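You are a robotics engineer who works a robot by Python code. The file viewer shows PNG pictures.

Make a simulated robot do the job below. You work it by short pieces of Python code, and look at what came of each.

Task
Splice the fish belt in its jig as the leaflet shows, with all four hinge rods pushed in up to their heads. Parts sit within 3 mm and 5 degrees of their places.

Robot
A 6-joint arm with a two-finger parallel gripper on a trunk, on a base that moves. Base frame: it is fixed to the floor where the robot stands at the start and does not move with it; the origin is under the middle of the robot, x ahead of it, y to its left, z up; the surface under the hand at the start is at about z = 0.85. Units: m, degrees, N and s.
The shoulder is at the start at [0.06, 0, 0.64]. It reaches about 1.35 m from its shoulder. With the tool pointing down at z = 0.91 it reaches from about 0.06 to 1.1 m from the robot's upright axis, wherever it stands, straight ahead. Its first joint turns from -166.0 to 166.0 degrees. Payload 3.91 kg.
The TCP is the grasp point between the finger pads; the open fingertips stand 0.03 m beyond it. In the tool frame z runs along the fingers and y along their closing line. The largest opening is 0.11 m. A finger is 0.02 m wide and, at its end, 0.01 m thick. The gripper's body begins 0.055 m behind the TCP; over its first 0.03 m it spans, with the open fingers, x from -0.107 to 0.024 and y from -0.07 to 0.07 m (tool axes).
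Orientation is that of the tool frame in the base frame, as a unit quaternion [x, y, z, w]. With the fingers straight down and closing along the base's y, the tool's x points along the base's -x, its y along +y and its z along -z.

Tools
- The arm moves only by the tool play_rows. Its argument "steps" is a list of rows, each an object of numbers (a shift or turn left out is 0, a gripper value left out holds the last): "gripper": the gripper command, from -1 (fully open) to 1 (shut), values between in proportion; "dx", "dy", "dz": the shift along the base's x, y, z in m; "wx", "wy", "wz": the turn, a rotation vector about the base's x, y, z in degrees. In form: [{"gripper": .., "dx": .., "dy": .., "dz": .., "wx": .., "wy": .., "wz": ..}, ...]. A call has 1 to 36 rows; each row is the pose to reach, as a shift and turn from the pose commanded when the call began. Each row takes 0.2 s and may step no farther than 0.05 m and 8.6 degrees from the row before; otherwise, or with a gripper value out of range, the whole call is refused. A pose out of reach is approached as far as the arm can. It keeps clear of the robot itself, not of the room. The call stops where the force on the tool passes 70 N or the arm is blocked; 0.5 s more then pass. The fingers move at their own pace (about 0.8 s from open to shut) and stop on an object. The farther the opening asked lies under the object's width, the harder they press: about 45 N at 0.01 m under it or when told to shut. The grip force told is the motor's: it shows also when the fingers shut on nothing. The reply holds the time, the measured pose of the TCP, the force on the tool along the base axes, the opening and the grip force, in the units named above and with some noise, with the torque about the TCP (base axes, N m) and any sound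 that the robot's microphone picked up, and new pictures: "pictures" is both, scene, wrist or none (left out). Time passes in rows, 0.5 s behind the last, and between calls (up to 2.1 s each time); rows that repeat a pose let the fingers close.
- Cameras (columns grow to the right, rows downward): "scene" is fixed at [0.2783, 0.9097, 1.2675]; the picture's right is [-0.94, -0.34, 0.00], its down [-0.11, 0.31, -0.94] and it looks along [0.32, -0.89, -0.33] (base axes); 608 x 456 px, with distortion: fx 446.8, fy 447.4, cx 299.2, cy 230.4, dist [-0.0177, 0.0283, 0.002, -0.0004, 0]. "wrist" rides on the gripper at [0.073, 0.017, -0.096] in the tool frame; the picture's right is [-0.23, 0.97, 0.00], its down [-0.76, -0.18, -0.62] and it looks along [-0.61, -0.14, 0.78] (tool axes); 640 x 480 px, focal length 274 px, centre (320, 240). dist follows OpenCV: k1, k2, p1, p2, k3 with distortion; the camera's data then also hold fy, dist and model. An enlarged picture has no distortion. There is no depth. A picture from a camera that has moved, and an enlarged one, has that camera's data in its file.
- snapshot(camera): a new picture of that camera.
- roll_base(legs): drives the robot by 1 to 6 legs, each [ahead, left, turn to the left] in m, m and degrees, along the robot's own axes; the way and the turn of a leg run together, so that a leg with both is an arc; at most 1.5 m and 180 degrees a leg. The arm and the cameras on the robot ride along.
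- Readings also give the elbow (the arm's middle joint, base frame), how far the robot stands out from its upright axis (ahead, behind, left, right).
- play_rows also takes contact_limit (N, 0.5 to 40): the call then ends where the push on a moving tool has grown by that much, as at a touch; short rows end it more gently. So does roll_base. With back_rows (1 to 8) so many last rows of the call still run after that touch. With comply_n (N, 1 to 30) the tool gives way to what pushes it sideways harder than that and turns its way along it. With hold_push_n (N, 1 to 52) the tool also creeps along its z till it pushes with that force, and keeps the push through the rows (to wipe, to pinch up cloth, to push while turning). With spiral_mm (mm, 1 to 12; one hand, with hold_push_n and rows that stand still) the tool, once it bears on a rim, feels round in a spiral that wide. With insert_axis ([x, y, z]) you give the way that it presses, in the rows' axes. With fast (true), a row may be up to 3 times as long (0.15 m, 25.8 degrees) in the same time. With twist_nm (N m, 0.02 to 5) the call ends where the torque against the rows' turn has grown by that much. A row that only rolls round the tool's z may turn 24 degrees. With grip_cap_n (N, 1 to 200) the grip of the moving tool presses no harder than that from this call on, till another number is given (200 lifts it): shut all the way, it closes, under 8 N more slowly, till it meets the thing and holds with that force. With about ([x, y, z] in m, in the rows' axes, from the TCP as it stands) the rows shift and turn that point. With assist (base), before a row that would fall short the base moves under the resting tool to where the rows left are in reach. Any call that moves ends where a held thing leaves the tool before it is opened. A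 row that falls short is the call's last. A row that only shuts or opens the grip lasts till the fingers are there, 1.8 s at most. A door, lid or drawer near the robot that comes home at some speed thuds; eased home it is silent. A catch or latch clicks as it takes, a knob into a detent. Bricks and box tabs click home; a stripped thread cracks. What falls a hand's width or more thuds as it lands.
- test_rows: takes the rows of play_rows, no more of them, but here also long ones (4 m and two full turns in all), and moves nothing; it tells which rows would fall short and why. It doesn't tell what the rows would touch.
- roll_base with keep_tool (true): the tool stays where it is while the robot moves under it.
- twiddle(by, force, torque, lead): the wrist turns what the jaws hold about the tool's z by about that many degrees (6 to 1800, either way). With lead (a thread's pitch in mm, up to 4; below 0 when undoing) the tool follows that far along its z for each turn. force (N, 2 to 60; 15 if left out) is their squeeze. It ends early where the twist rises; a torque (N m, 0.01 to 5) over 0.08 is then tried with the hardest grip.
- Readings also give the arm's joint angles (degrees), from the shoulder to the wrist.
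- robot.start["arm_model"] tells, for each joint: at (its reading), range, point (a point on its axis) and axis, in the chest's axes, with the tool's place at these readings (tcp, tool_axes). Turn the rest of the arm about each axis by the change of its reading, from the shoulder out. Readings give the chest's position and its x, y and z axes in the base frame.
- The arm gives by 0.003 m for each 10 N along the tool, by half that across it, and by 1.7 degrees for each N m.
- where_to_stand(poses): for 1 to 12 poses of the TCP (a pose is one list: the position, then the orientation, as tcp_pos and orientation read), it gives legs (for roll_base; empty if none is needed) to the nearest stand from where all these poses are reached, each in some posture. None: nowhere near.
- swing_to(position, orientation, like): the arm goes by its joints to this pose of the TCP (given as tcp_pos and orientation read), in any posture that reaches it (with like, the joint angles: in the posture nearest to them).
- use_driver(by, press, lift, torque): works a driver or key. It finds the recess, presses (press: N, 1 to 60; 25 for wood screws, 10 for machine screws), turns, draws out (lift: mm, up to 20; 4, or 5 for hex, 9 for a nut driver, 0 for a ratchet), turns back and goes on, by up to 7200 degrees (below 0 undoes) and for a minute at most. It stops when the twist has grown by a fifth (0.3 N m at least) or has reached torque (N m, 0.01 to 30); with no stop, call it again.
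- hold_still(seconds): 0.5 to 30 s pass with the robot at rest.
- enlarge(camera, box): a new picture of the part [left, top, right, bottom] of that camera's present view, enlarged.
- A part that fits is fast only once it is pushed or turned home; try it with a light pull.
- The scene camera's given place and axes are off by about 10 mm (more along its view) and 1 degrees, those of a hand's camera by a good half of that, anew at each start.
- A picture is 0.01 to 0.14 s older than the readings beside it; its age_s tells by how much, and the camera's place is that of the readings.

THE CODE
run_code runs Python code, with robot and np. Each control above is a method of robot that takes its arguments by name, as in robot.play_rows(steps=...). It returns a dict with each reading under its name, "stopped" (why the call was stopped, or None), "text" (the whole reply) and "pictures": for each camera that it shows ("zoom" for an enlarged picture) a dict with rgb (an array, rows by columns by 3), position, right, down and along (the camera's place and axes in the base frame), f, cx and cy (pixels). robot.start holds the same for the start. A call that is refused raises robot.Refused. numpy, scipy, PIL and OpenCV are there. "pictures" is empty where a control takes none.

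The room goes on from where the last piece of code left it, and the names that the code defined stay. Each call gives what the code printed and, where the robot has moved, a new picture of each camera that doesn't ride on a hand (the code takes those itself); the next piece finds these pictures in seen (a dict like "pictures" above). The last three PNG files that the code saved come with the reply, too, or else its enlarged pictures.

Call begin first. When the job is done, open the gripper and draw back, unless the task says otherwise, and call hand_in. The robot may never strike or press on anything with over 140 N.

Request:
begin()

```text
The code runs in /workdir/runs/start0.
time: 0.0
tcp_pos: [0.5784, -0.2484, 1.1186]
orientation: [0.0, 1.0, 0.0, 0.0]
contact_force: [0.6, -0.3, 0.1]
wrist_torque: [0.03, 0.02, -0.01]
finger_gap: 0.1099
gripper_force: 0.1
joint angles: [25.6, -1.6, 0.0, 86.8, 0.0, 94.7, -25.6]
elbow: [0.0841, -0.0115, 1.236]
robot x, y, heading: [0.0005, -0.0018, -0.2]
stands out: [0.698, 0.305, 0.305, 0.318]
chest position: [0.062, 0.0006, 0.6386]
chest axes: [[1.0, 0.0, -0.0027], [0.0, 1.0, 0.0008], [0.0027, -0.0008, 1.0]]
at 0 s; pictures: scene
```

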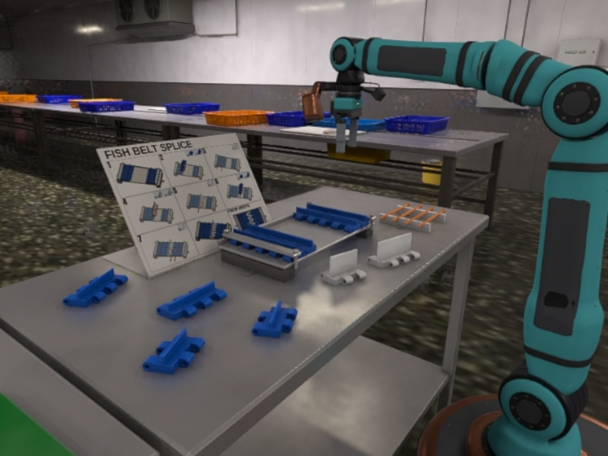

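```python
from PIL import Image
import json
def save(p,name):
    Image.fromarray(np.asarray(p['rgb']).astype(np.uint8)).save(name)
print({k:v for k,v in robot.start.items() if k not in('pictures',)})
r=robot.enlarge(camera='scene',box=[90,125,280,285]); save(r['pictures']['zoom'],'a.png')
print({k:v for k,v in r['pictures']['zoom'].items() if k!='rgb'}, r['pictures']['zoom']['rgb'].shape)
r=robot.enlarge(camera='scene',box=[210,170,460,320]); save(r['pictures']['zoom'],'b.png')
r=robot.snapshot(camera='wrist'); save(r['pictures']['wrist'],'c.png')
print({k:v for k,v in r['pictures']['wrist'].items() if k!='rgb'})
```

```text
{'stopped': None, 'text': 'time: 0.0\ntcp_pos: [0.5784, -0.2484, 1.1186]\norientation: [0.0, 1.0, 0.0, 0.0]\ncontact_force: [0.6, -0.3, 0.1]\nwrist_torque: [0.03, 0.02, -0.01]\nfinger_gap: 0.1099\ngripper_force: 0.1\njoint angles: [25.6, -1.6, 0.0, 86.8, 0.0, 94.7, -25.6]\nelbow: [0.0841, -0.0115, 1.236]\nrobot x, y, heading: [0.0005, -0.0018, -0.2]\nstands out: [0.698, 0.305, 0.305, 0.318]\nchest position: [0.062, 0.0006, 0.6386]\nchest axes: [[1.0, 0.0, -0.0027], [0.0, 1.0, 0.0008], [0.0027, -0.0008, 1.0]]', 'time': 0.0, 'tcp_pos': [0.5784, -0.2484, 1.1186], 'orientation': [0.0, 1.0, 0.0, 0.0], 'contact_force': [0.6, -0.3, 0.1], 'wrist_torque': [0.03, 0.02, -0.01], 'finger_gap': 0.1099, 'gripper_force': 0.1, 'joint angles': [25.6, -1.6, 0.0, 86.8, 0.0, 94.7, -25.6], 'elbow': [0.0841, -0.0115, 1.236], 'robot x, y, heading': [0.0005, -0.0018, -0.2], 'stands out': [0.698, 0.305, 0.305, 0.318], 'chest position': [0.062, 0.0006, 0.6386], 'chest axes': [[1.0, 0.0, -0.0027], [0.0, 1.0, 0.0008], [0.0027, -0.0008, 1.0]], 'arm_model': {'at': [25.6, -1.58, 0.0, 86.85, 0.03, 94.65, -25.61], 'range': [[-164.0, 164.0], [-84.0, 118.0], [0.0, 0.0], [2.0, 147.0],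 [-164.0, 164.0], [-115.0, 115.0], [-172.0, 172.0]], 'point': [[-0.0013, 0.0004, -0.1493], [-0.0017, 0.0005, 0.0007], [-0.0066, 0.0028, 0.1784], [0.0236, -0.0119, 0.5946], [0.1774, -0.0856, 0.6556], [0.5117, -0.2458, 0.6874], [0.512, -0.2458, 0.6174]], 'axis': [[0.0027, -0.0008, -1.0], [0.4321, 0.9018, 0.0004], [0.0, 0.0, 0.0], [0.4321, 0.9018, 0.0004], [0.8985, -0.4305, 0.0853], [0.432, 0.9019, 0.0009], [0.0042, -0.001, -1.0]], 'slides': [False, False, False, False, False, False, False], 'tcp': [0.5126, -0.246, 0.4824], 'tool_axes': [[-1.0, -0.0002, -0.0042], [-0.0002, 1.0, -0.001], [0.0042, -0.001, -1.0]]}}
{'position': array([0.2783, 0.9097, 1.2675]), 'right': array([-0.9395, -0.3425,  0.    ]), 'down': array([-0.1137,  0.312 , -0.9433]), 'along': array([ 0.3231, -0.8862, -0.332 ]), 'f': 1266.1, 'cx': 628.5, 'cy': 299.8, 'age_s': 0.027} (454, 608, 3)
{'position': array([ 0.5053, -0.2308,  1.2132]), 'right': array([ 0.2259,  0.9742, -0.    ]), 'down': array([ 0.7629, -0.1768,  0.6218]), 'along': array([ 0.6057, -0.1405, -0.7832]), 'f': 274.0, 'cx': 320.0, 'cy': 240.0, 'age_s': 0.044}
at 0 s; pictures: a.png, b.png, c.png
```

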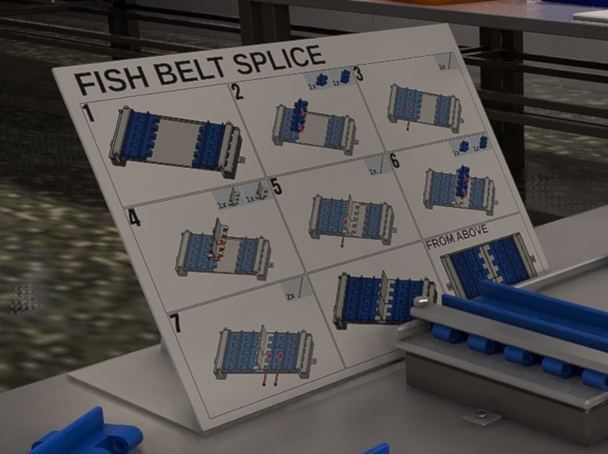

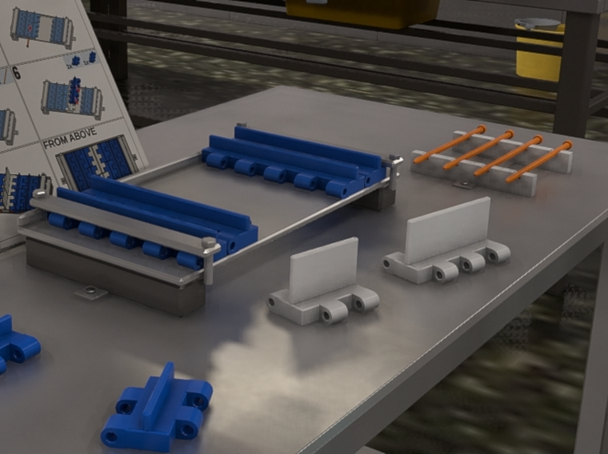

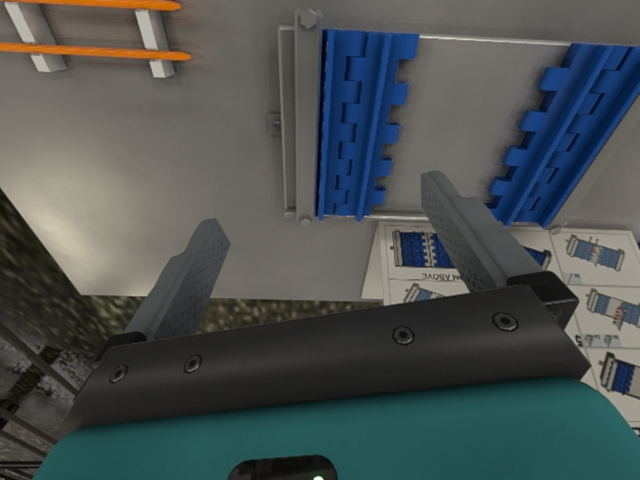

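```python
r=robot.enlarge(camera='scene',box=[110,140,210,215]); save(r['pictures']['zoom'],'a.png')
r=robot.enlarge(camera='scene',box=[165,135,265,210]); save(r['pictures']['zoom'],'b.png')
r=robot.enlarge(camera='scene',box=[130,190,230,265]); save(r['pictures']['zoom'],'c.png')
```

```text
at 0 s; pictures: a.png, b.png, c.png
```

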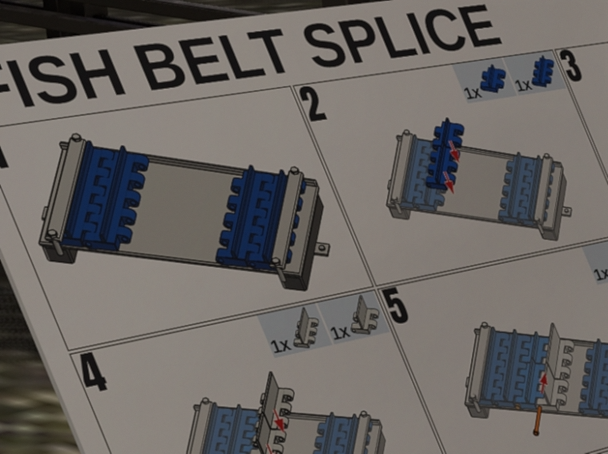

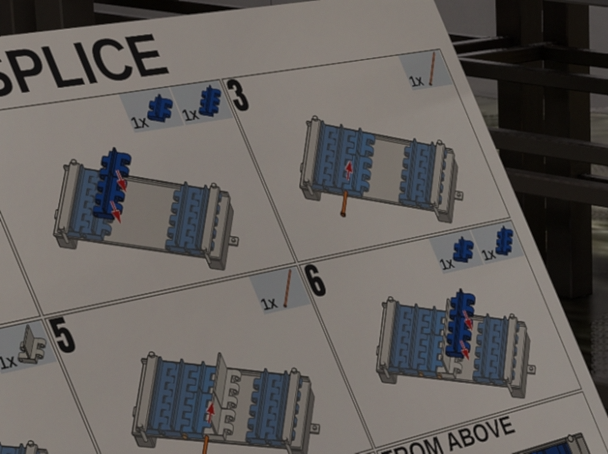

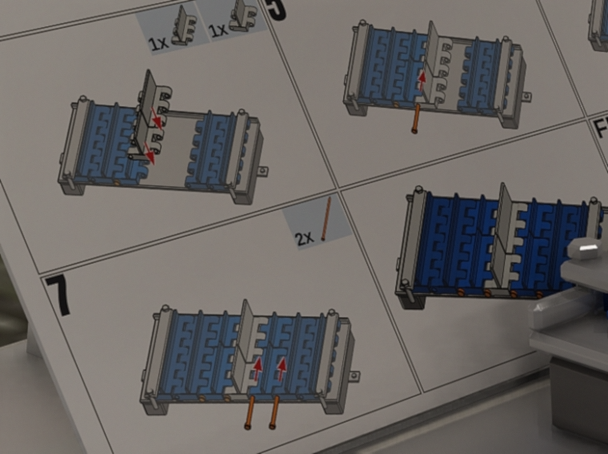

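```python
import cv2
from scipy.spatial.transform import Rotation as Rot, Slerp
np.set_printoptions(precision=4,suppress=True,linewidth=150)
def ray(p,u,v):
    if p.get('dist') is not None and np.any(np.array(p.get('dist'))!=0):
        K=np.array([[p['f'],0,p['cx']],[0,p.get('fy',p['f']),p['cy']],[0,0,1]],float)
        x,y=cv2.undistortPoints(np.array([[[u,v]]],float),K,np.array(p['dist'],float))[0,0]
    else:
        x,y=(u-p['cx'])/p['f'],(v-p['cy'])/p['f']
    d=np.array(p['along'])+x*np.array(p['right'])+y*np.array(p['down'])
    return np.array(p['position']),d/np.linalg.norm(d)
def onz(p,u,v,z):
    o,d=ray(p,u,v); return o+d*(z-o[2])/d[2]
def proj(p,X):
    X=np.asarray(X,float)-p['position']
    a=X@p['along']; return np.stack([p['cx']+p['f']*(X@p['right'])/a,p['cy']+p['f']*(X@p['down'])/a],-1)
def tri(obs):
    A=np.zeros((3,3));b=np.zeros(3)
    for p,u,v in obs:
        o,d=ray(p,u,v);M=np.eye(3)-np.outer(d,d);A+=M;b+=M@o
    X=np.linalg.solve(A,b)
    return X,[np.round(proj(p,X)-[u,v],1) for p,u,v in obs]
S=robot.snapshot(camera='scene')['pictures']['scene']
print({k:v for k,v in S.items() if k!='rgb'})
for n,(u,v,z) in dict(b1=(96,293,.86),b2=(192,304,.86),b3=(174,356,.86),b4=(275,322,.86),w1=(344,275,.86),w2=(394,260,.86),rods=(414,214,.87),jigA=(222,262,.85),jigB=(285,281,.85),jigC=(372,237,.85),leafL=(149,278,.85),leafL2=(103,257,.85),tab1=(325,187,.85),tab2=(488,215,.85),tab3=(190,455,.85),tab4=(0,289,.85)).items():
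    print(n,onz(S,u,v,z))
W0=robot.snapshot(camera='wrist')['pictures']['wrist']
for n,(u,v,z) in dict(bolt1=(309,19,.9),bolt2=(306,221,.9),rodtip=(190,57,.87),leaf=(381,222,.85)).items():
    print(n,onz(W0,u,v,z))
```

```text
{'position': array([0.2783, 0.9097, 1.2675]), 'right': array([-0.9395, -0.3425,  0.    ]), 'down': array([-0.1137,  0.312 , -0.9433]), 'along': array([ 0.3231, -0.8862, -0.332 ]), 'f': 446.8, 'cx': 299.2, 'cy': 230.4, 'fy': 447.4, 'dist': array([-0.0177,  0.0283,  0.002 , -0.0004,  0.    ]), 'model': 'radial', 'age_s': 0.027}
b1 [0.9242 0.3064 0.86  ]
b2 [0.7216 0.28   0.86  ]
b3 [0.657  0.4299 0.86  ]
b4 [0.5505 0.2858 0.86  ]
w1 [0.4864 0.0589 0.86  ]
w2 [ 0.3983 -0.0599  0.86  ]
rods [ 0.3927 -0.4086  0.87  ]
jigA [0.7784 0.0665 0.85  ]
jigB [0.602  0.1101 0.85  ]
jigC [ 0.4814 -0.2219  0.85  ]
leafL [0.8841 0.197  0.85  ]
leafL2 [1.0637 0.1377 0.85  ]
tab1 [ 0.7643 -0.7163  0.85  ]
tab2 [ 0.1791 -0.5451  0.85  ]
tab3 [0.5353 0.5748 0.85  ]
tab4 [1.1393 0.3442 0.85  ]
bolt1 [ 0.5007 -0.2398  0.9   ]
bolt2 [ 0.7105 -0.2983  0.9   ]
rodtip [ 0.5021 -0.3696  0.87  ]
leaf [ 0.7723 -0.192   0.85  ]
at 0 s; pictures: none, as the robot has not moved
```

```python
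R0=Rot.from_quat([0,1,0,0])
def ori(yaw=0,pitch=0,roll=0):
    # pitch>0: fingers lean forward (along yawed +x); roll about yawed x
    return Rot.from_euler('z',yaw,degrees=True)*Rot.from_euler('x',roll,degrees=True)*Rot.from_euler('y',-pitch,degrees=True)*R0
ST={'p':np.array(robot.start['tcp_pos']),'R':Rot.from_quat(robot.start['orientation']),'last':robot.start}
def brief(r):
    print('t',r.get('time'),'p',r['tcp_pos'],'F',r['contact_force'],'T',r['wrist_torque'],'gap',r['finger_gap'],'gf',r['gripper_force'],'stop',r['stopped'])
    for l in r['text'].split('\n'):
        if not l.split(':')[0] in ('time','tcp_pos','orientation','contact_force','wrist_torque','finger_gap','gripper_force','joint angles','elbow','robot x, y, heading','stands out','chest position','chest axes'): print('   >',l)
def sync(r):
    ST['p']=np.array(r['tcp_pos']);ST['R']=Rot.from_quat(r['orientation'])
def mkrows(wps,step=0.04,astep=7.0,grip=None,hold=0):
    rows=[];p0,Ra=ST['p'],ST['R'];pc,Rc=p0,Ra
    for p,R in wps:
        p=pc if p is None else np.array(p,float);R=Rc if R is None else R
        rv=(R*Rc.inv()).as_rotvec()
        n=max(1,int(np.ceil(np.linalg.norm(p-pc)/step-1e-6)),int(np.ceil(np.degrees(np.linalg.norm(rv))/astep-1e-6)))
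        for i in range(1,n+1):
            s=i/n;pi=pc+(p-pc)*s;Ri=Rot.from_rotvec(rv*s)*Rc
            w=np.degrees((Ri*Ra.inv()).as_rotvec());d=pi-p0
            row=dict(dx=float(d[0]),dy=float(d[1]),dz=float(d[2]),wx=float(w[0]),wy=float(w[1]),wz=float(w[2]))
            if grip is not None: row['gripper']=float(grip)
            rows.append(row)
        pc,Rc=p,R
    rows+= [dict(rows[-1]) for _ in range(hold)]
    return rows,pc,Rc
def path(wps,step=0.04,astep=7.0,grip=None,hold=0,quiet=False,**kw):
    rows,pc,Rc=mkrows(wps,step,astep,grip,hold)
    assert len(rows)<=36,len(rows)
    r=robot.play_rows(steps=rows,**kw);ST['last']=r
    if r['stopped']: sync(r)
    else: ST['p'],ST['R']=pc,Rc
    if not quiet or r['stopped']: brief(r)
    return r
def go(p=None,R=None,**kw): return path([(p,R)],**kw)
def gval(gap): return 1-2*gap/0.11
def wrist(name=None):
    p=robot.snapshot(camera='wrist')['pictures']['wrist']
    if name: save(p,name)
    return p
def zoom(box,name=None,cam='wrist'):
    p=robot.enlarge(camera=cam,box=[int(b) for b in box])['pictures']['zoom']
    if name: save(p,name)
    return p
tgt=([0.66,0.04,1.13],ori(-8,35))
rows,_,_=mkrows([tgt]);print(robot.test_rows(steps=rows)['text'])
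r=path([tgt],hold=2)
W1=wrist('a.png')
```

```text
every row is in reach
t 3.1 p [0.6592, 0.0418, 1.1292] F [-0.3, 0.0, 0.4] T [-0.03, -0.03, 0.03] gap 0.1099 gf 0.0 stop None
   > mean force: [0.25, 0.24, 0.03]
   > joints allow a turn about the tool's z of: [150.0, -190.0]
at 3 s; pictures: scene, a.png
```

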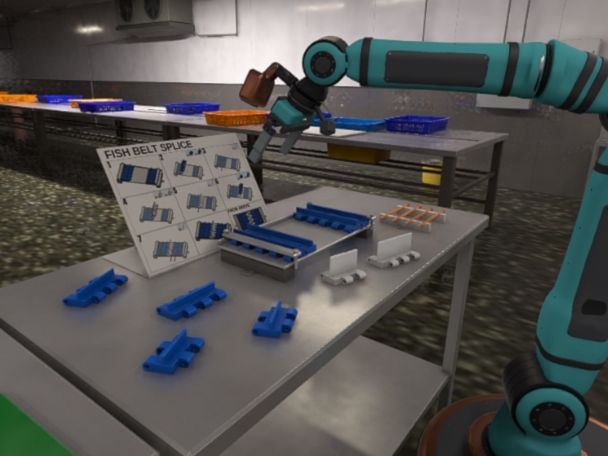

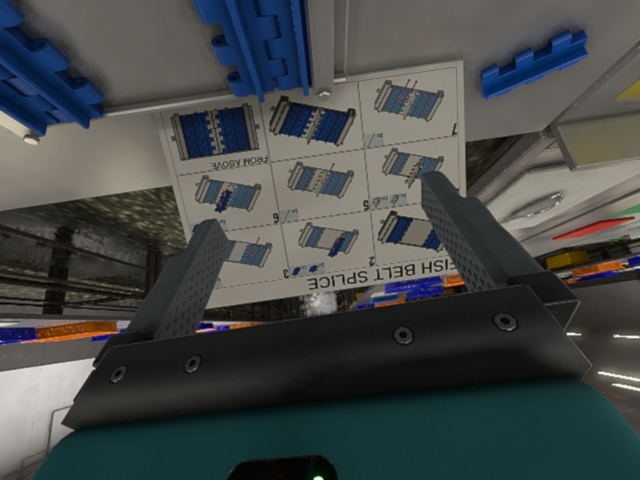

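```python
def zr(box,name,rot=True,scale=1.5):
    p=zoom(box); im=Image.fromarray(p['rgb'].astype(np.uint8))
    if rot: im=im.rotate(180)
    im=im.resize((int(im.width*scale),int(im.height*scale)),Image.LANCZOS); im.save(name); return p
zr([162,92,270,173],'a.png');zr([260,80,368,161],'b.png');zr([355,60,463,141],'c.png')
```

```text
at 3 s; pictures: a.png, b.png, c.png
```

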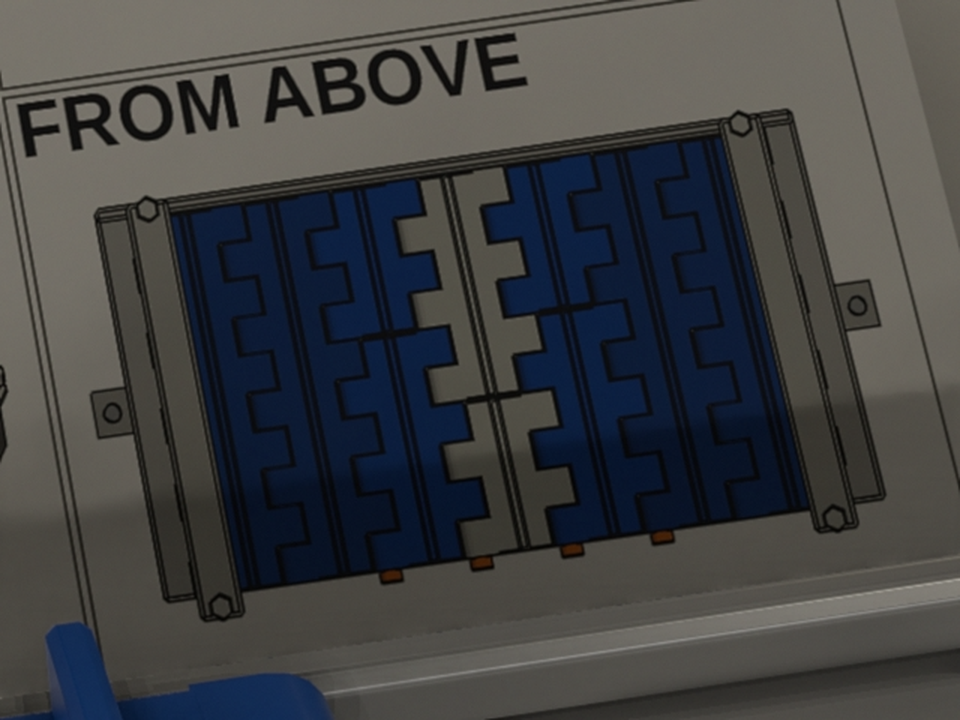

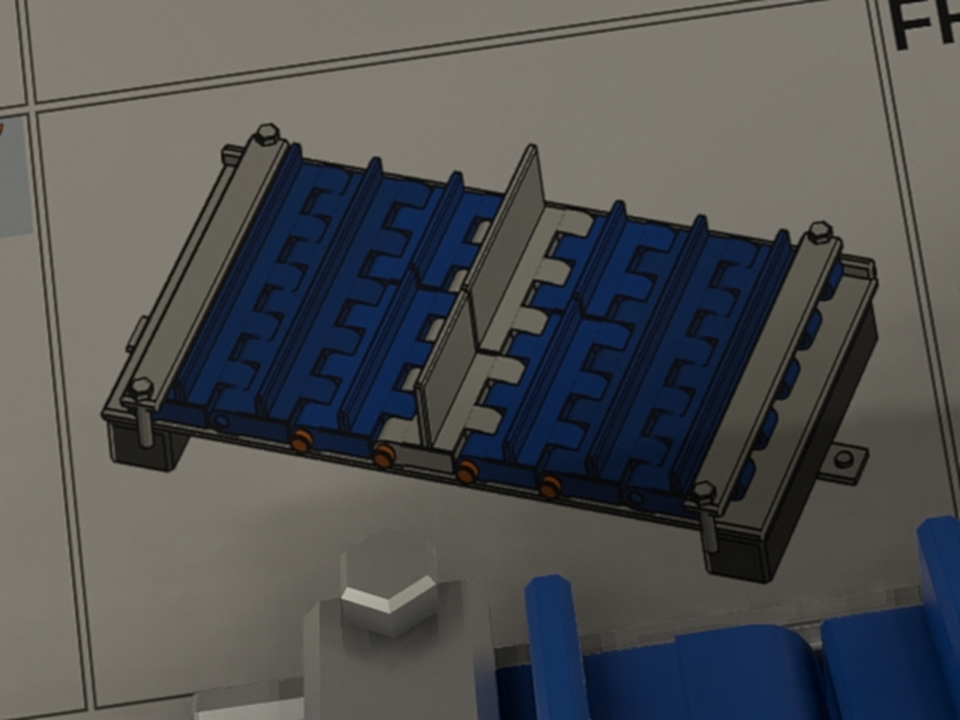

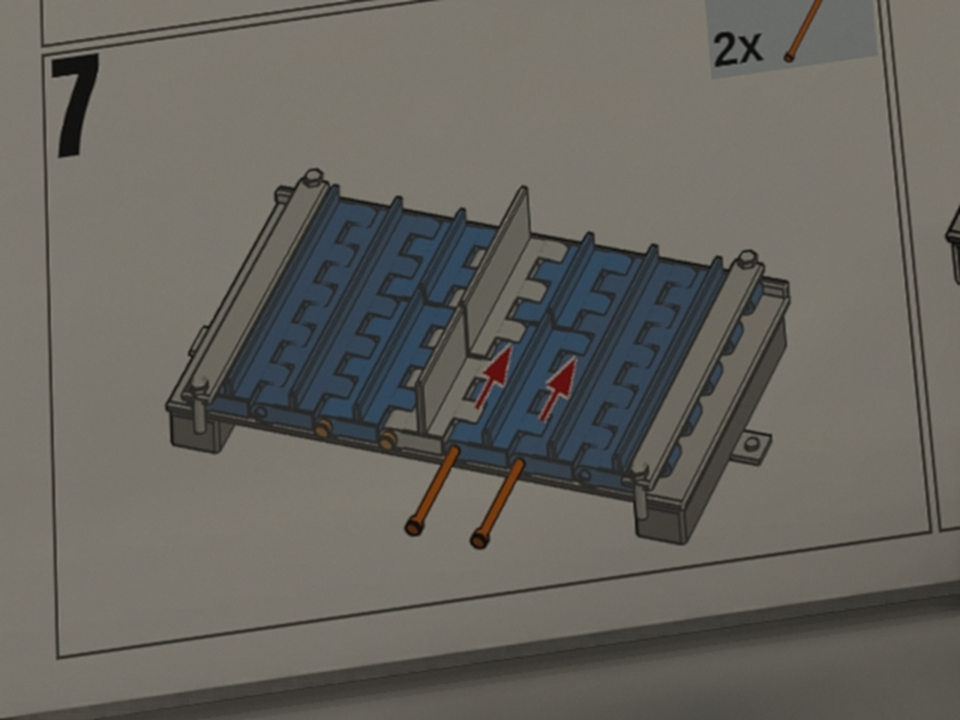

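```python
zr([275,205,383,286],'a.png');zr([360,135,468,216],'b.png');zr([180,160,288,241],'c.png')
```

```text
at 3 s; pictures: a.png, b.png, c.png
```

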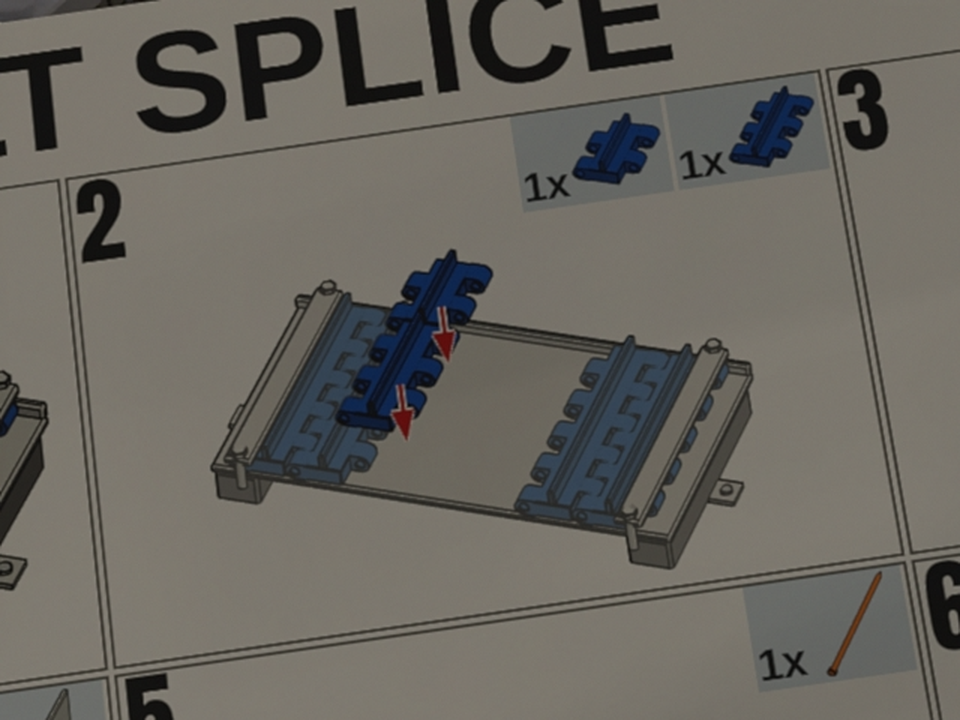

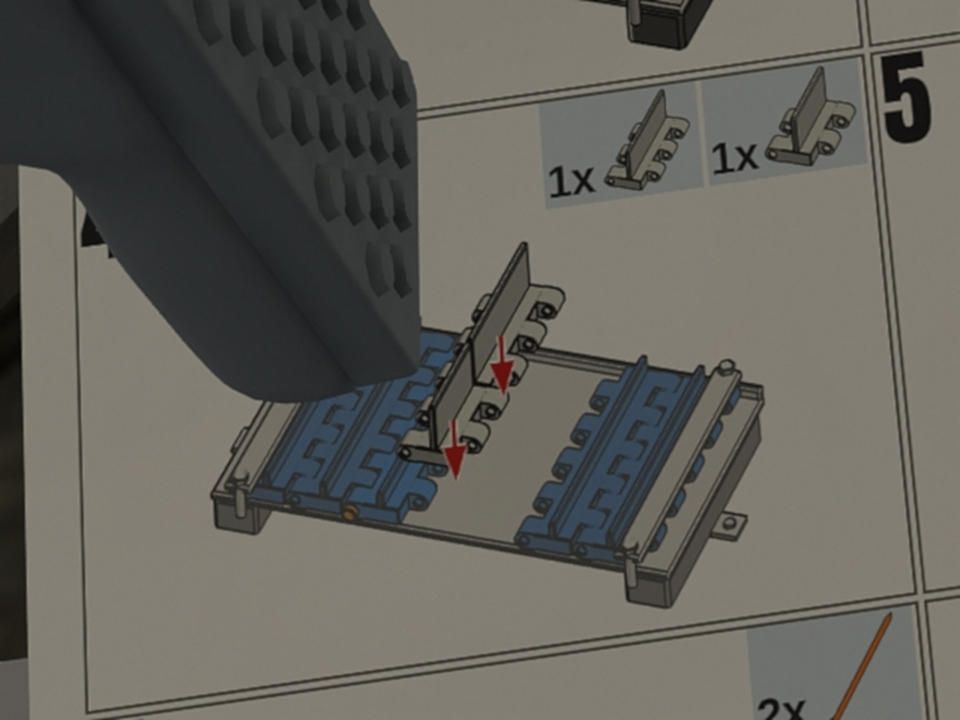

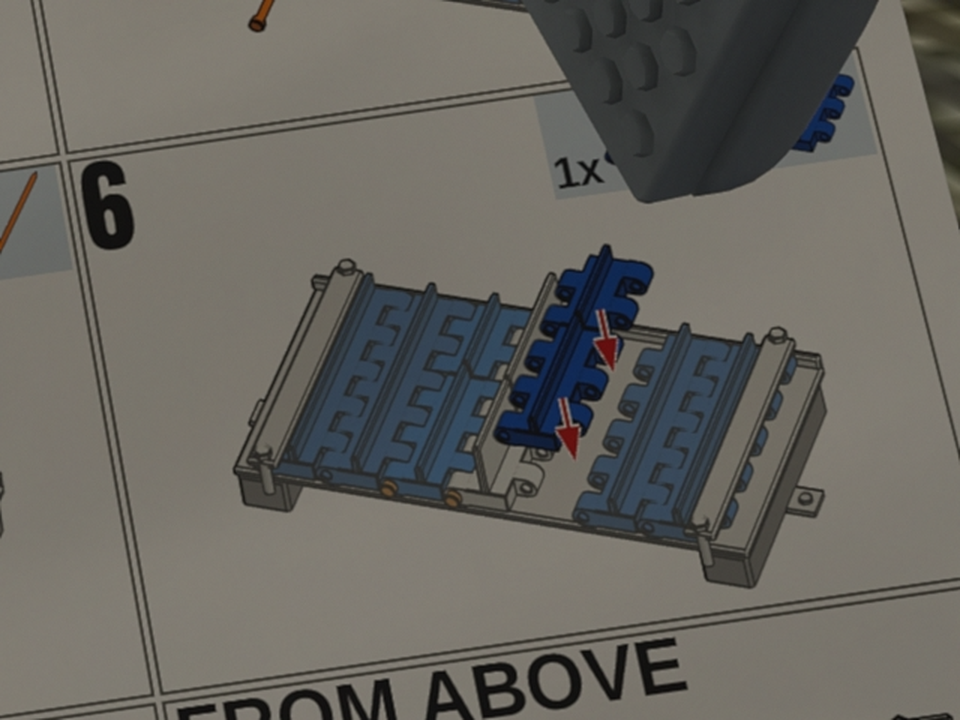

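```python
import time
for i in range(5):
    r=robot.hold_still(seconds=0.5); print(r['tcp_pos'],r['orientation'],r['joint angles'],r['robot x, y, heading'],r['chest position'])
print(ST['R'].as_quat())
for i in range(3):
    t=time.time();r=robot.snapshot(camera='wrist');p=r['pictures']['wrist'];print(time.time()-t,p['position'],p['along'],p['right'],list(r.keys()))
t=time.time();p=zoom([0,0,320,240]);print(time.time()-t,p['rgb'].shape,{k:v for k,v in p.items() if k!='rgb'})
p=zoom([320,240,640,480]);print(p['rgb'].shape,{k:v for k,v in p.items() if k!='rgb'})
zr([270,140,378,221],'a.png');zr([195,215,303,296],'b.png');zr([365,195,473,276],'c.png')
```

```text
[0.6592, 0.0417, 1.1292] [0.066, 0.951, -0.023, 0.3] [-6.9, -10.5, 0.0, 98.2, -10.1, 58.4, 17.5] [0.0005, -0.0018, -0.2] [0.0619, 0.0, 0.6399]
[0.6593, 0.0418, 1.1292] [0.066, 0.951, -0.023, 0.3] [-6.9, -10.5, 0.0, 98.2, -10.1, 58.4, 17.5] [0.0005, -0.0018, -0.2] [0.0619, 0.0, 0.6399]
[0.6592, 0.0417, 1.1292] [0.066, 0.951, -0.023, 0.3] [-6.9, -10.5, 0.0, 98.2, -10.1, 58.4, 17.5] [0.0005, -0.0018, -0.2] [0.0619, 0.0, 0.6399]
[0.6592, 0.0418, 1.1292] [0.066, 0.951, -0.023, 0.3] [-6.9, -10.5, 0.0, 98.2, -10.1, 58.4, 17.5] [0.0005, -0.0018, -0.2] [0.0619, 0.0, 0.6399]
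[0.6592, 0.0417, 1.1292] [0.066, 0.951, -0.023, 0.3] [-6.9, -10.5, 0.0, 98.2, -10.1, 58.4, 17.5] [0.0005, -0.0018, -0.2] [0.0619, 0.0, 0.6399]
[ 0.0665  0.9514 -0.021   0.3   ]
1.1145305633544922 [0.5484 0.0745 1.1664] [ 0.917  -0.2728 -0.291 ] [0.3198 0.9389 0.1273] ['stopped', 'text', 'taken', 'pictures']
0.3305537700653076 [0.5484 0.0745 1.1664] [ 0.917  -0.2728 -0.291 ] [0.3198 0.9389 0.1273] ['stopped', 'text', 'taken', 'pictures']
0.26978564262390137 [0.5484 0.0745 1.1664] [ 0.917  -0.2728 -0.291 ] [0.3198 0.9389 0.1273] ['stopped', 'text', 'taken', 'pictures']
0.7166390419006348 (480, 640, 3) {'position': array([0.5484, 0.0745, 1.1664]), 'right': array([0.3198, 0.9389, 0.1273]), 'down': array([ 0.2386, -0.2098,  0.9482]), 'along': array([ 0.917 , -0.2728, -0.291 ]), 'f': 548.1, 'cx': 640.0, 'cy': 480.0, 'age_s': 0.039}
(480, 640, 3) {'position': array([0.5484, 0.0745, 1.1664]), 'right': array([0.3198, 0.9389, 0.1273]), 'down': array([ 0.2386, -0.2098,  0.9482]), 'along': array([ 0.917 , -0.2728, -0.291 ]), 'f': 548.1, 'cx': 0.0, 'cy': 0.0, 'age_s': 0.039}
at 6 s; pictures: scene, a.png, b.png, c.png
```

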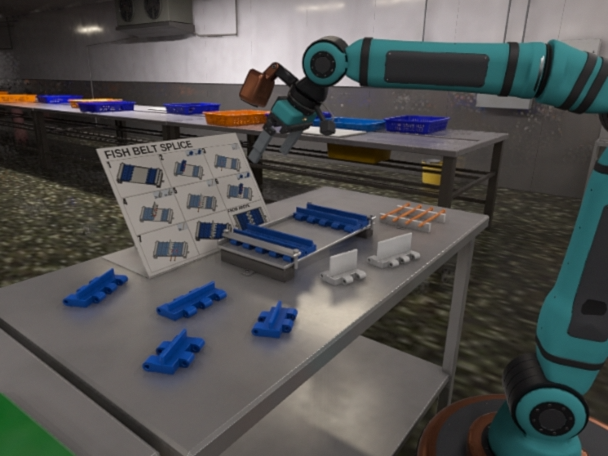

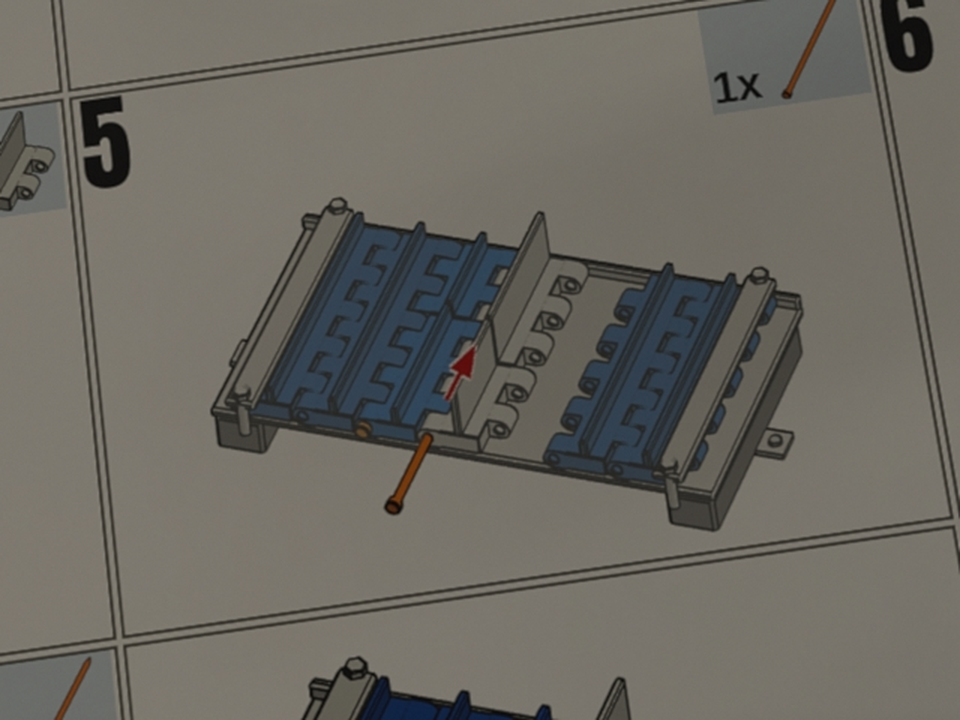

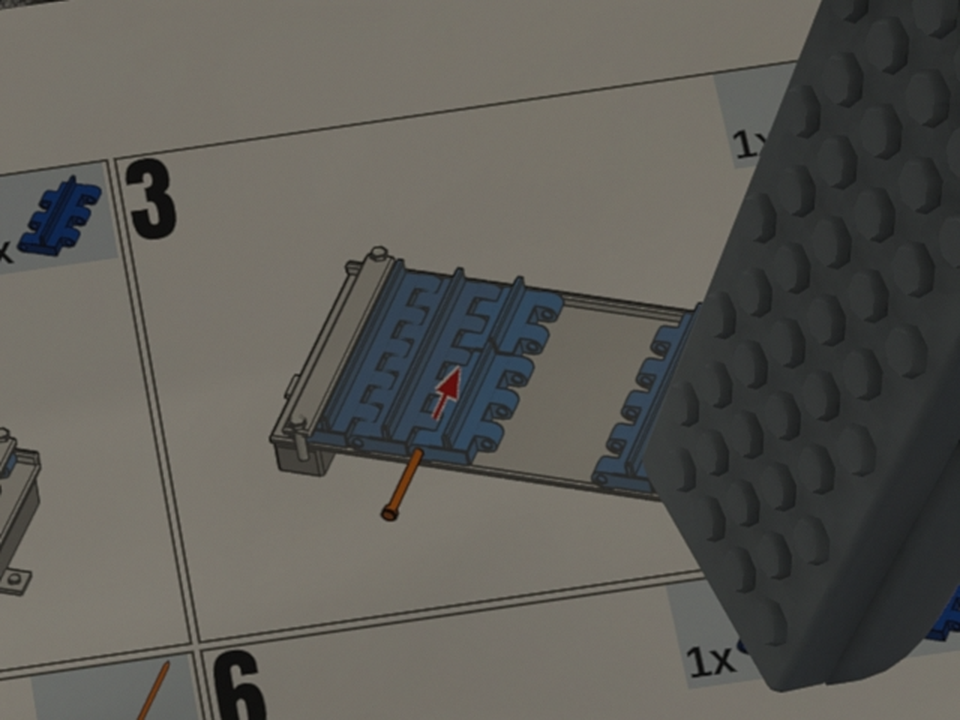

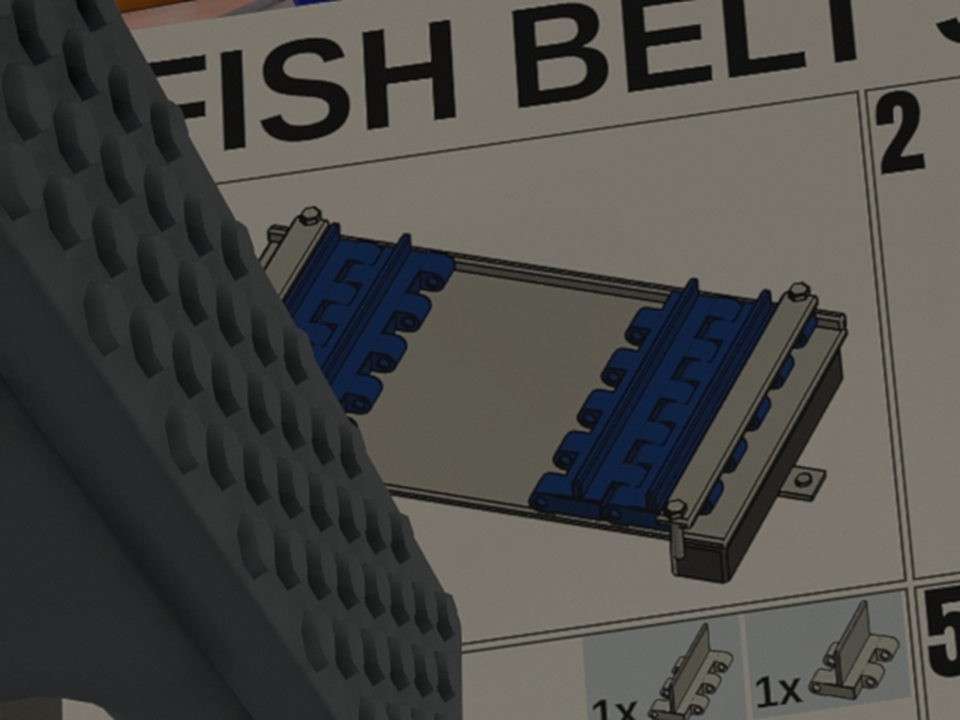

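```python
def mosaic(k=2,rows=None):
    w,h=640//k,480//k; ny=k if rows is None else rows
    img=np.zeros((480*ny,640*k,3),np.uint8)
    for j in range(ny):
        for i in range(k):
            p=zoom([i*w,j*h,(i+1)*w,(j+1)*h]); img[j*480:(j+1)*480,i*640:(i+1)*640]=p['rgb']
            if i==0 and j==0: P=dict(p)
    P['rgb']=img; r=ST['last']; P['tcp']=np.array(r['tcp_pos']);P['q']=np.array(r['orientation'])
    return P
CAL=[]
ST['last']=robot.hold_still(seconds=0.5)
CAL.append(mosaic(4,3))
for p,o in [((0.68,0.18,1.10),(-40,25,0)),((0.62,0.0,1.08),(-16,30,-25)),((0.62,-0.05,1.08),(-16,30,25)),((0.64,-0.15,1.10),(25,30,0))]:
    r=go(p,ori(*o),hold=3); CAL.append(mosaic(4,3))
def sheet(ps,name,w=640,cols=2):
    ims=[Image.fromarray(p['rgb']).resize((w,int(w*p['rgb'].shape[0]/p['rgb'].shape[1])),Image.LANCZOS) for p in ps]
    h=max(i.height for i in ims);o=Image.new('RGB',(w*cols,h*((len(ims)+cols-1)//cols)))
    for n,i in enumerate(ims):o.paste(i,(w*(n%cols),h*(n//cols)))
    o.save(name)
sheet(CAL[1:],'a.png')
```

```text
t 7.8 p [0.6798, 0.1833, 1.1012] F [0.4, -1.3, -0.5] T [0.0, -0.01, 0.02] gap 0.1099 gf 0.2 stop None
   > mean force: [-0.46, 0.59, 0.06]
   > joints allow a turn about the tool's z of: [100.0, -230.0]
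t 9.7 p [0.6191, 0.0003, 1.0802] F [-0.1, 0.7, 0.0] T [0.01, -0.02, 0.02] gap 0.1099 gf 0.0 stop None
   > mean force: [-0.08, -0.85, -0.2]
   > joints allow a turn about the tool's z of: [140.0, -200.0]
t 12.0 p [0.6181, -0.0495, 1.0804] F [1.0, -0.2, -1.0] T [0.0, 0.01, 0.01] gap 0.1099 gf 0.1 stop None
   > mean force: [0.11, -0.27, 0.14]
   > joints allow a turn about the tool's z of: [170.0, -170.0]
t 14.8 p [0.6381, -0.1481, 1.1] F [0.3, 0.2, -0.5] T [0.02, -0.02, -0.01] gap 0.1099 gf 0.1 stop None
   > mean force: [-0.16, -0.03, 0.41]
   > joints allow a turn about the tool's z of: [220.0, -120.0]
at 15 s; pictures: scene, a.png
```

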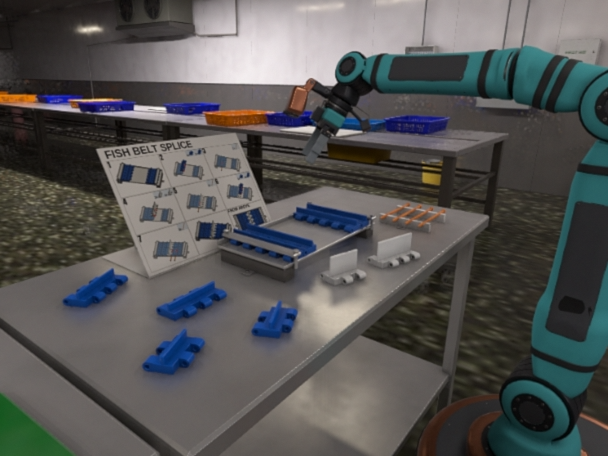

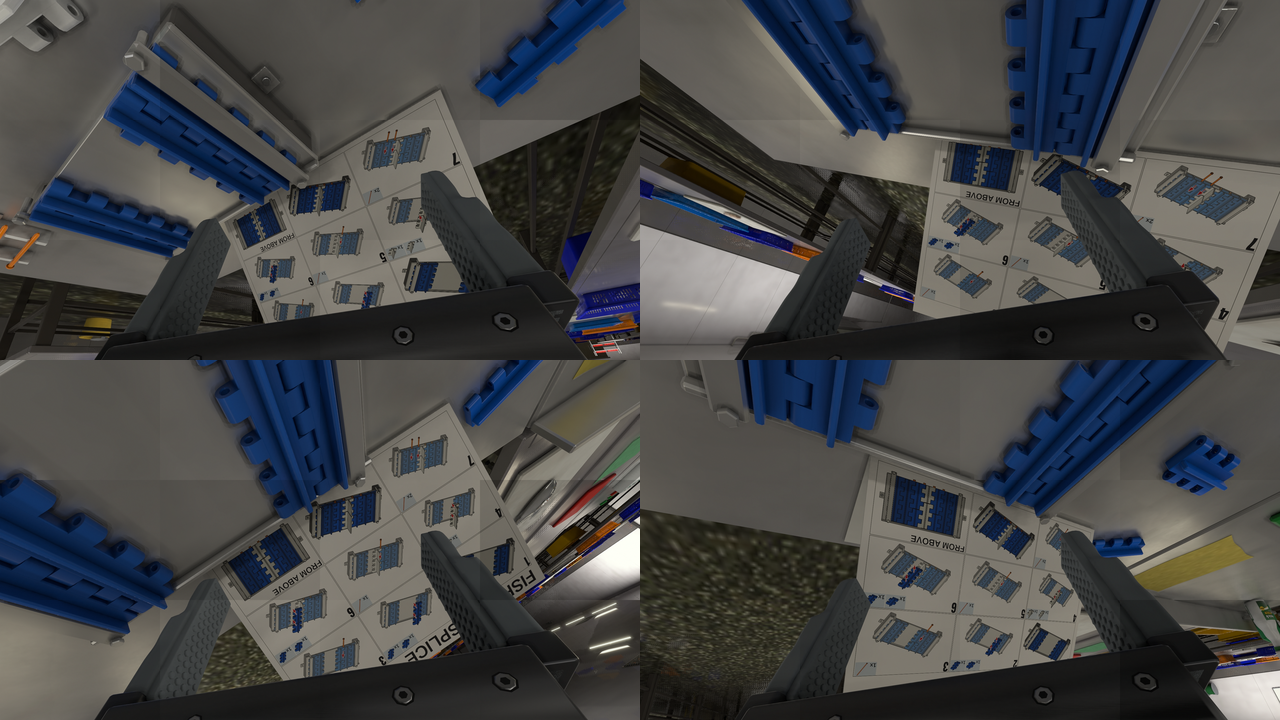

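```python
for p,o in [((0.68,-0.14,1.08),(30,0,0)),((0.70,0.06,1.08),(-65,0,0)),((0.60,-0.06,1.05),(-16,0,0)),((0.52,-0.06,1.05),(-16,10,0)),((0.68,-0.10,1.10),(-16,-20,0)),((0.70,-0.06,1.06),(-16,8,0))]:
    r=go(p,ori(*o),hold=3); CAL.append(mosaic(4,3))
sheet(CAL[5:],'a.png')
```

```text
t 16.5 p [0.6788, -0.1381, 1.0812] F [0.0, 0.0, -0.1] T [-0.01, 0.0, -0.01] gap 0.1099 gf 0.1 stop None
   > mean force: [-0.44, 0.08, 0.03]
   > joints allow a turn about the tool's z of: [210.0, -130.0]
t 20.8 p [0.7002, 0.0616, 1.0804] F [0.4, -0.1, -0.3] T [0.01, -0.02, -0.02] gap 0.1099 gf 0.1 stop None
   > mean force: [-0.18, 0.07, 0.08]
   > joints allow a turn about the tool's z of: [100.0, -240.0]
t 22.8 p [0.6008, -0.0587, 1.0519] F [-0.1, -0.8, 0.2] T [0.03, 0.01, -0.01] gap 0.1099 gf 0.1 stop None
   > mean force: [-0.43, -0.03, -0.19]
   > joints allow a turn about the tool's z of: [160.0, -180.0]
t 24.0 p [0.5193, -0.0588, 1.0512] F [-0.5, -0.7, -0.1] T [-0.03, -0.02, 0.0] gap 0.1099 gf 0.1 stop None
   > mean force: [-0.4, -0.21, -0.66]
   > joints allow a turn about the tool's z of: [160.0, -180.0]
t 26.7 p [0.6805, -0.1002, 1.1012] F [0.0, 0.6, 0.2] T [-0.01, -0.01, 0.01] gap 0.1099 gf 0.1 stop None
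   > mean force: [-0.13, -0.05, 0.41]
   > joints allow a turn about the tool's z of: [130.0, -140.0]
t 28.2 p [0.6998, -0.059, 1.0619] F [0.2, 0.3, 0.5] T [0.0, -0.01, 0.01] gap 0.1099 gf 0.0 stop None
   > mean force: [0.61, 0.45, -0.25]
   > joints allow a turn about the tool's z of: [160.0, -180.0]
at 28 s; pictures: scene, a.png
```

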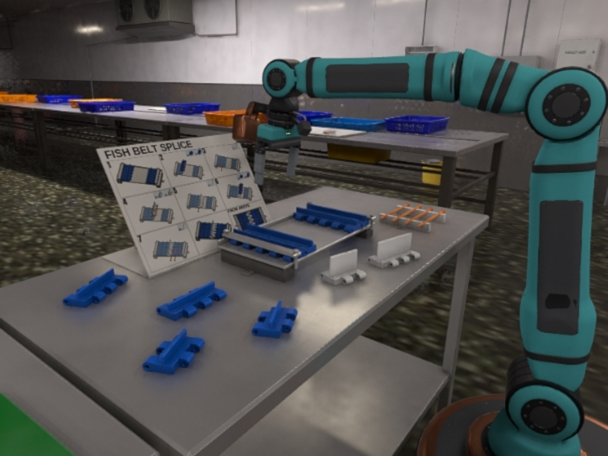

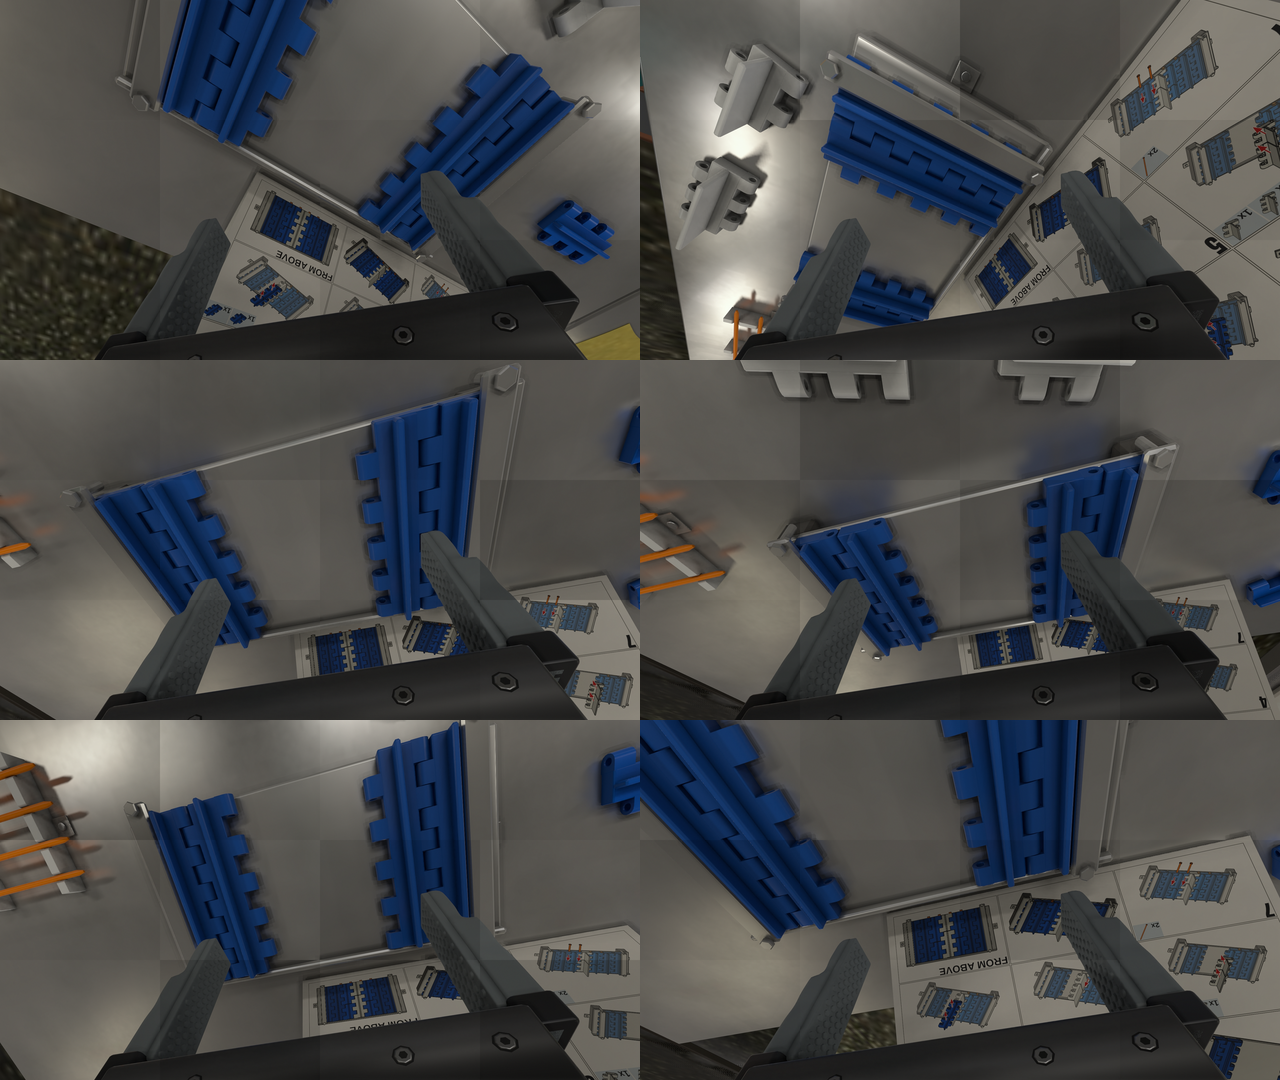

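```python
from scipy.optimize import least_squares
gmask=np.ones((1440,2560),np.uint8)*255
for poly in ([(85,360),(95,340),(165,258),(195,222),(218,212),(236,244),(200,330),(450,290),(415,205),(416,168),(445,166),(490,198),(535,265),(590,280),(600,360)],):
    cv2.fillPoly(gmask,[np.array(poly,np.int32)*4],0)
gmask=cv2.erode(gmask,np.ones((15,15),np.uint8))
sift=cv2.SIFT_create(6000)
def gray(p): return cv2.cvtColor(p['rgb'],cv2.COLOR_RGB2GRAY)
k0,d0=sift.detectAndCompute(gray(CAL[0]),gmask);k1,d1=sift.detectAndCompute(gray(CAL[3]),gmask)
m=[a for a,b in cv2.BFMatcher().knnMatch(d0,d1,k=2) if a.distance<0.75*b.distance]
A=np.array([k0[a.queryIdx].pt for a in m])+.5;B=np.array([k1[a.trainIdx].pt for a in m])+.5
H,inl=cv2.findHomography(A,B,cv2.RANSAC,3);inl=inl[:,0]>0;print(len(m),inl.sum())
X=np.array([tri([(CAL[0],*a),(CAL[3],*b)])[0] for a,b in zip(A[inl],B[inl])])
c=X.mean(0);n=np.linalg.svd(X-c)[2][2];n*=np.sign(n[2]);print(c,n,np.std((X-c)@n),X.min(0),X.max(0))
e1=np.cross([0,0,1],n);e1/=np.linalg.norm(e1);e2=np.cross(e1,n)  # e1 right, e2 down
print(e1,e2)
def rectify(p,o,e1,e2,a0,a1,b0,b1,res,mask=None):
    aa,bb=np.meshgrid(a0+(np.arange(int(round((a1-a0)/res)))+.5)*res,b0+(np.arange(int(round((b1-b0)/res)))+.5)*res)
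    Xs=np.asarray(o)+aa[...,None]*e1+bb[...,None]*e2
    uv=(proj(p,Xs)-.5).astype(np.float32)
    uv[((Xs-p['position'])@p['along'])<=0]=-10
    im=cv2.remap(p['rgb'],uv[...,0],uv[...,1],cv2.INTER_CUBIC)
    if mask is not None: return im,cv2.remap(mask,uv[...,0],uv[...,1],cv2.INTER_NEAREST)
    return im
LP=(c,e1,e2)
RE=[rectify(p,c,e1,e2,-.22,.22,-.17,.17,.00025,gmask) for p in CAL]
sheet([dict(rgb=a*(b[...,None]>0)) for a,b in RE],'a.png',w=400,cols=4)
```

```text
1119 591
[ 0.8722 -0.0441  0.935 ] [-0.828   0.2569  0.4984] 0.0006775354153401001 [ 0.7878 -0.195   0.8508] [1.0239 0.2825 1.1077]
[-0.2963 -0.9551  0.    ] [-0.4761  0.1477 -0.8669]
at 28 s; pictures: a.png
```

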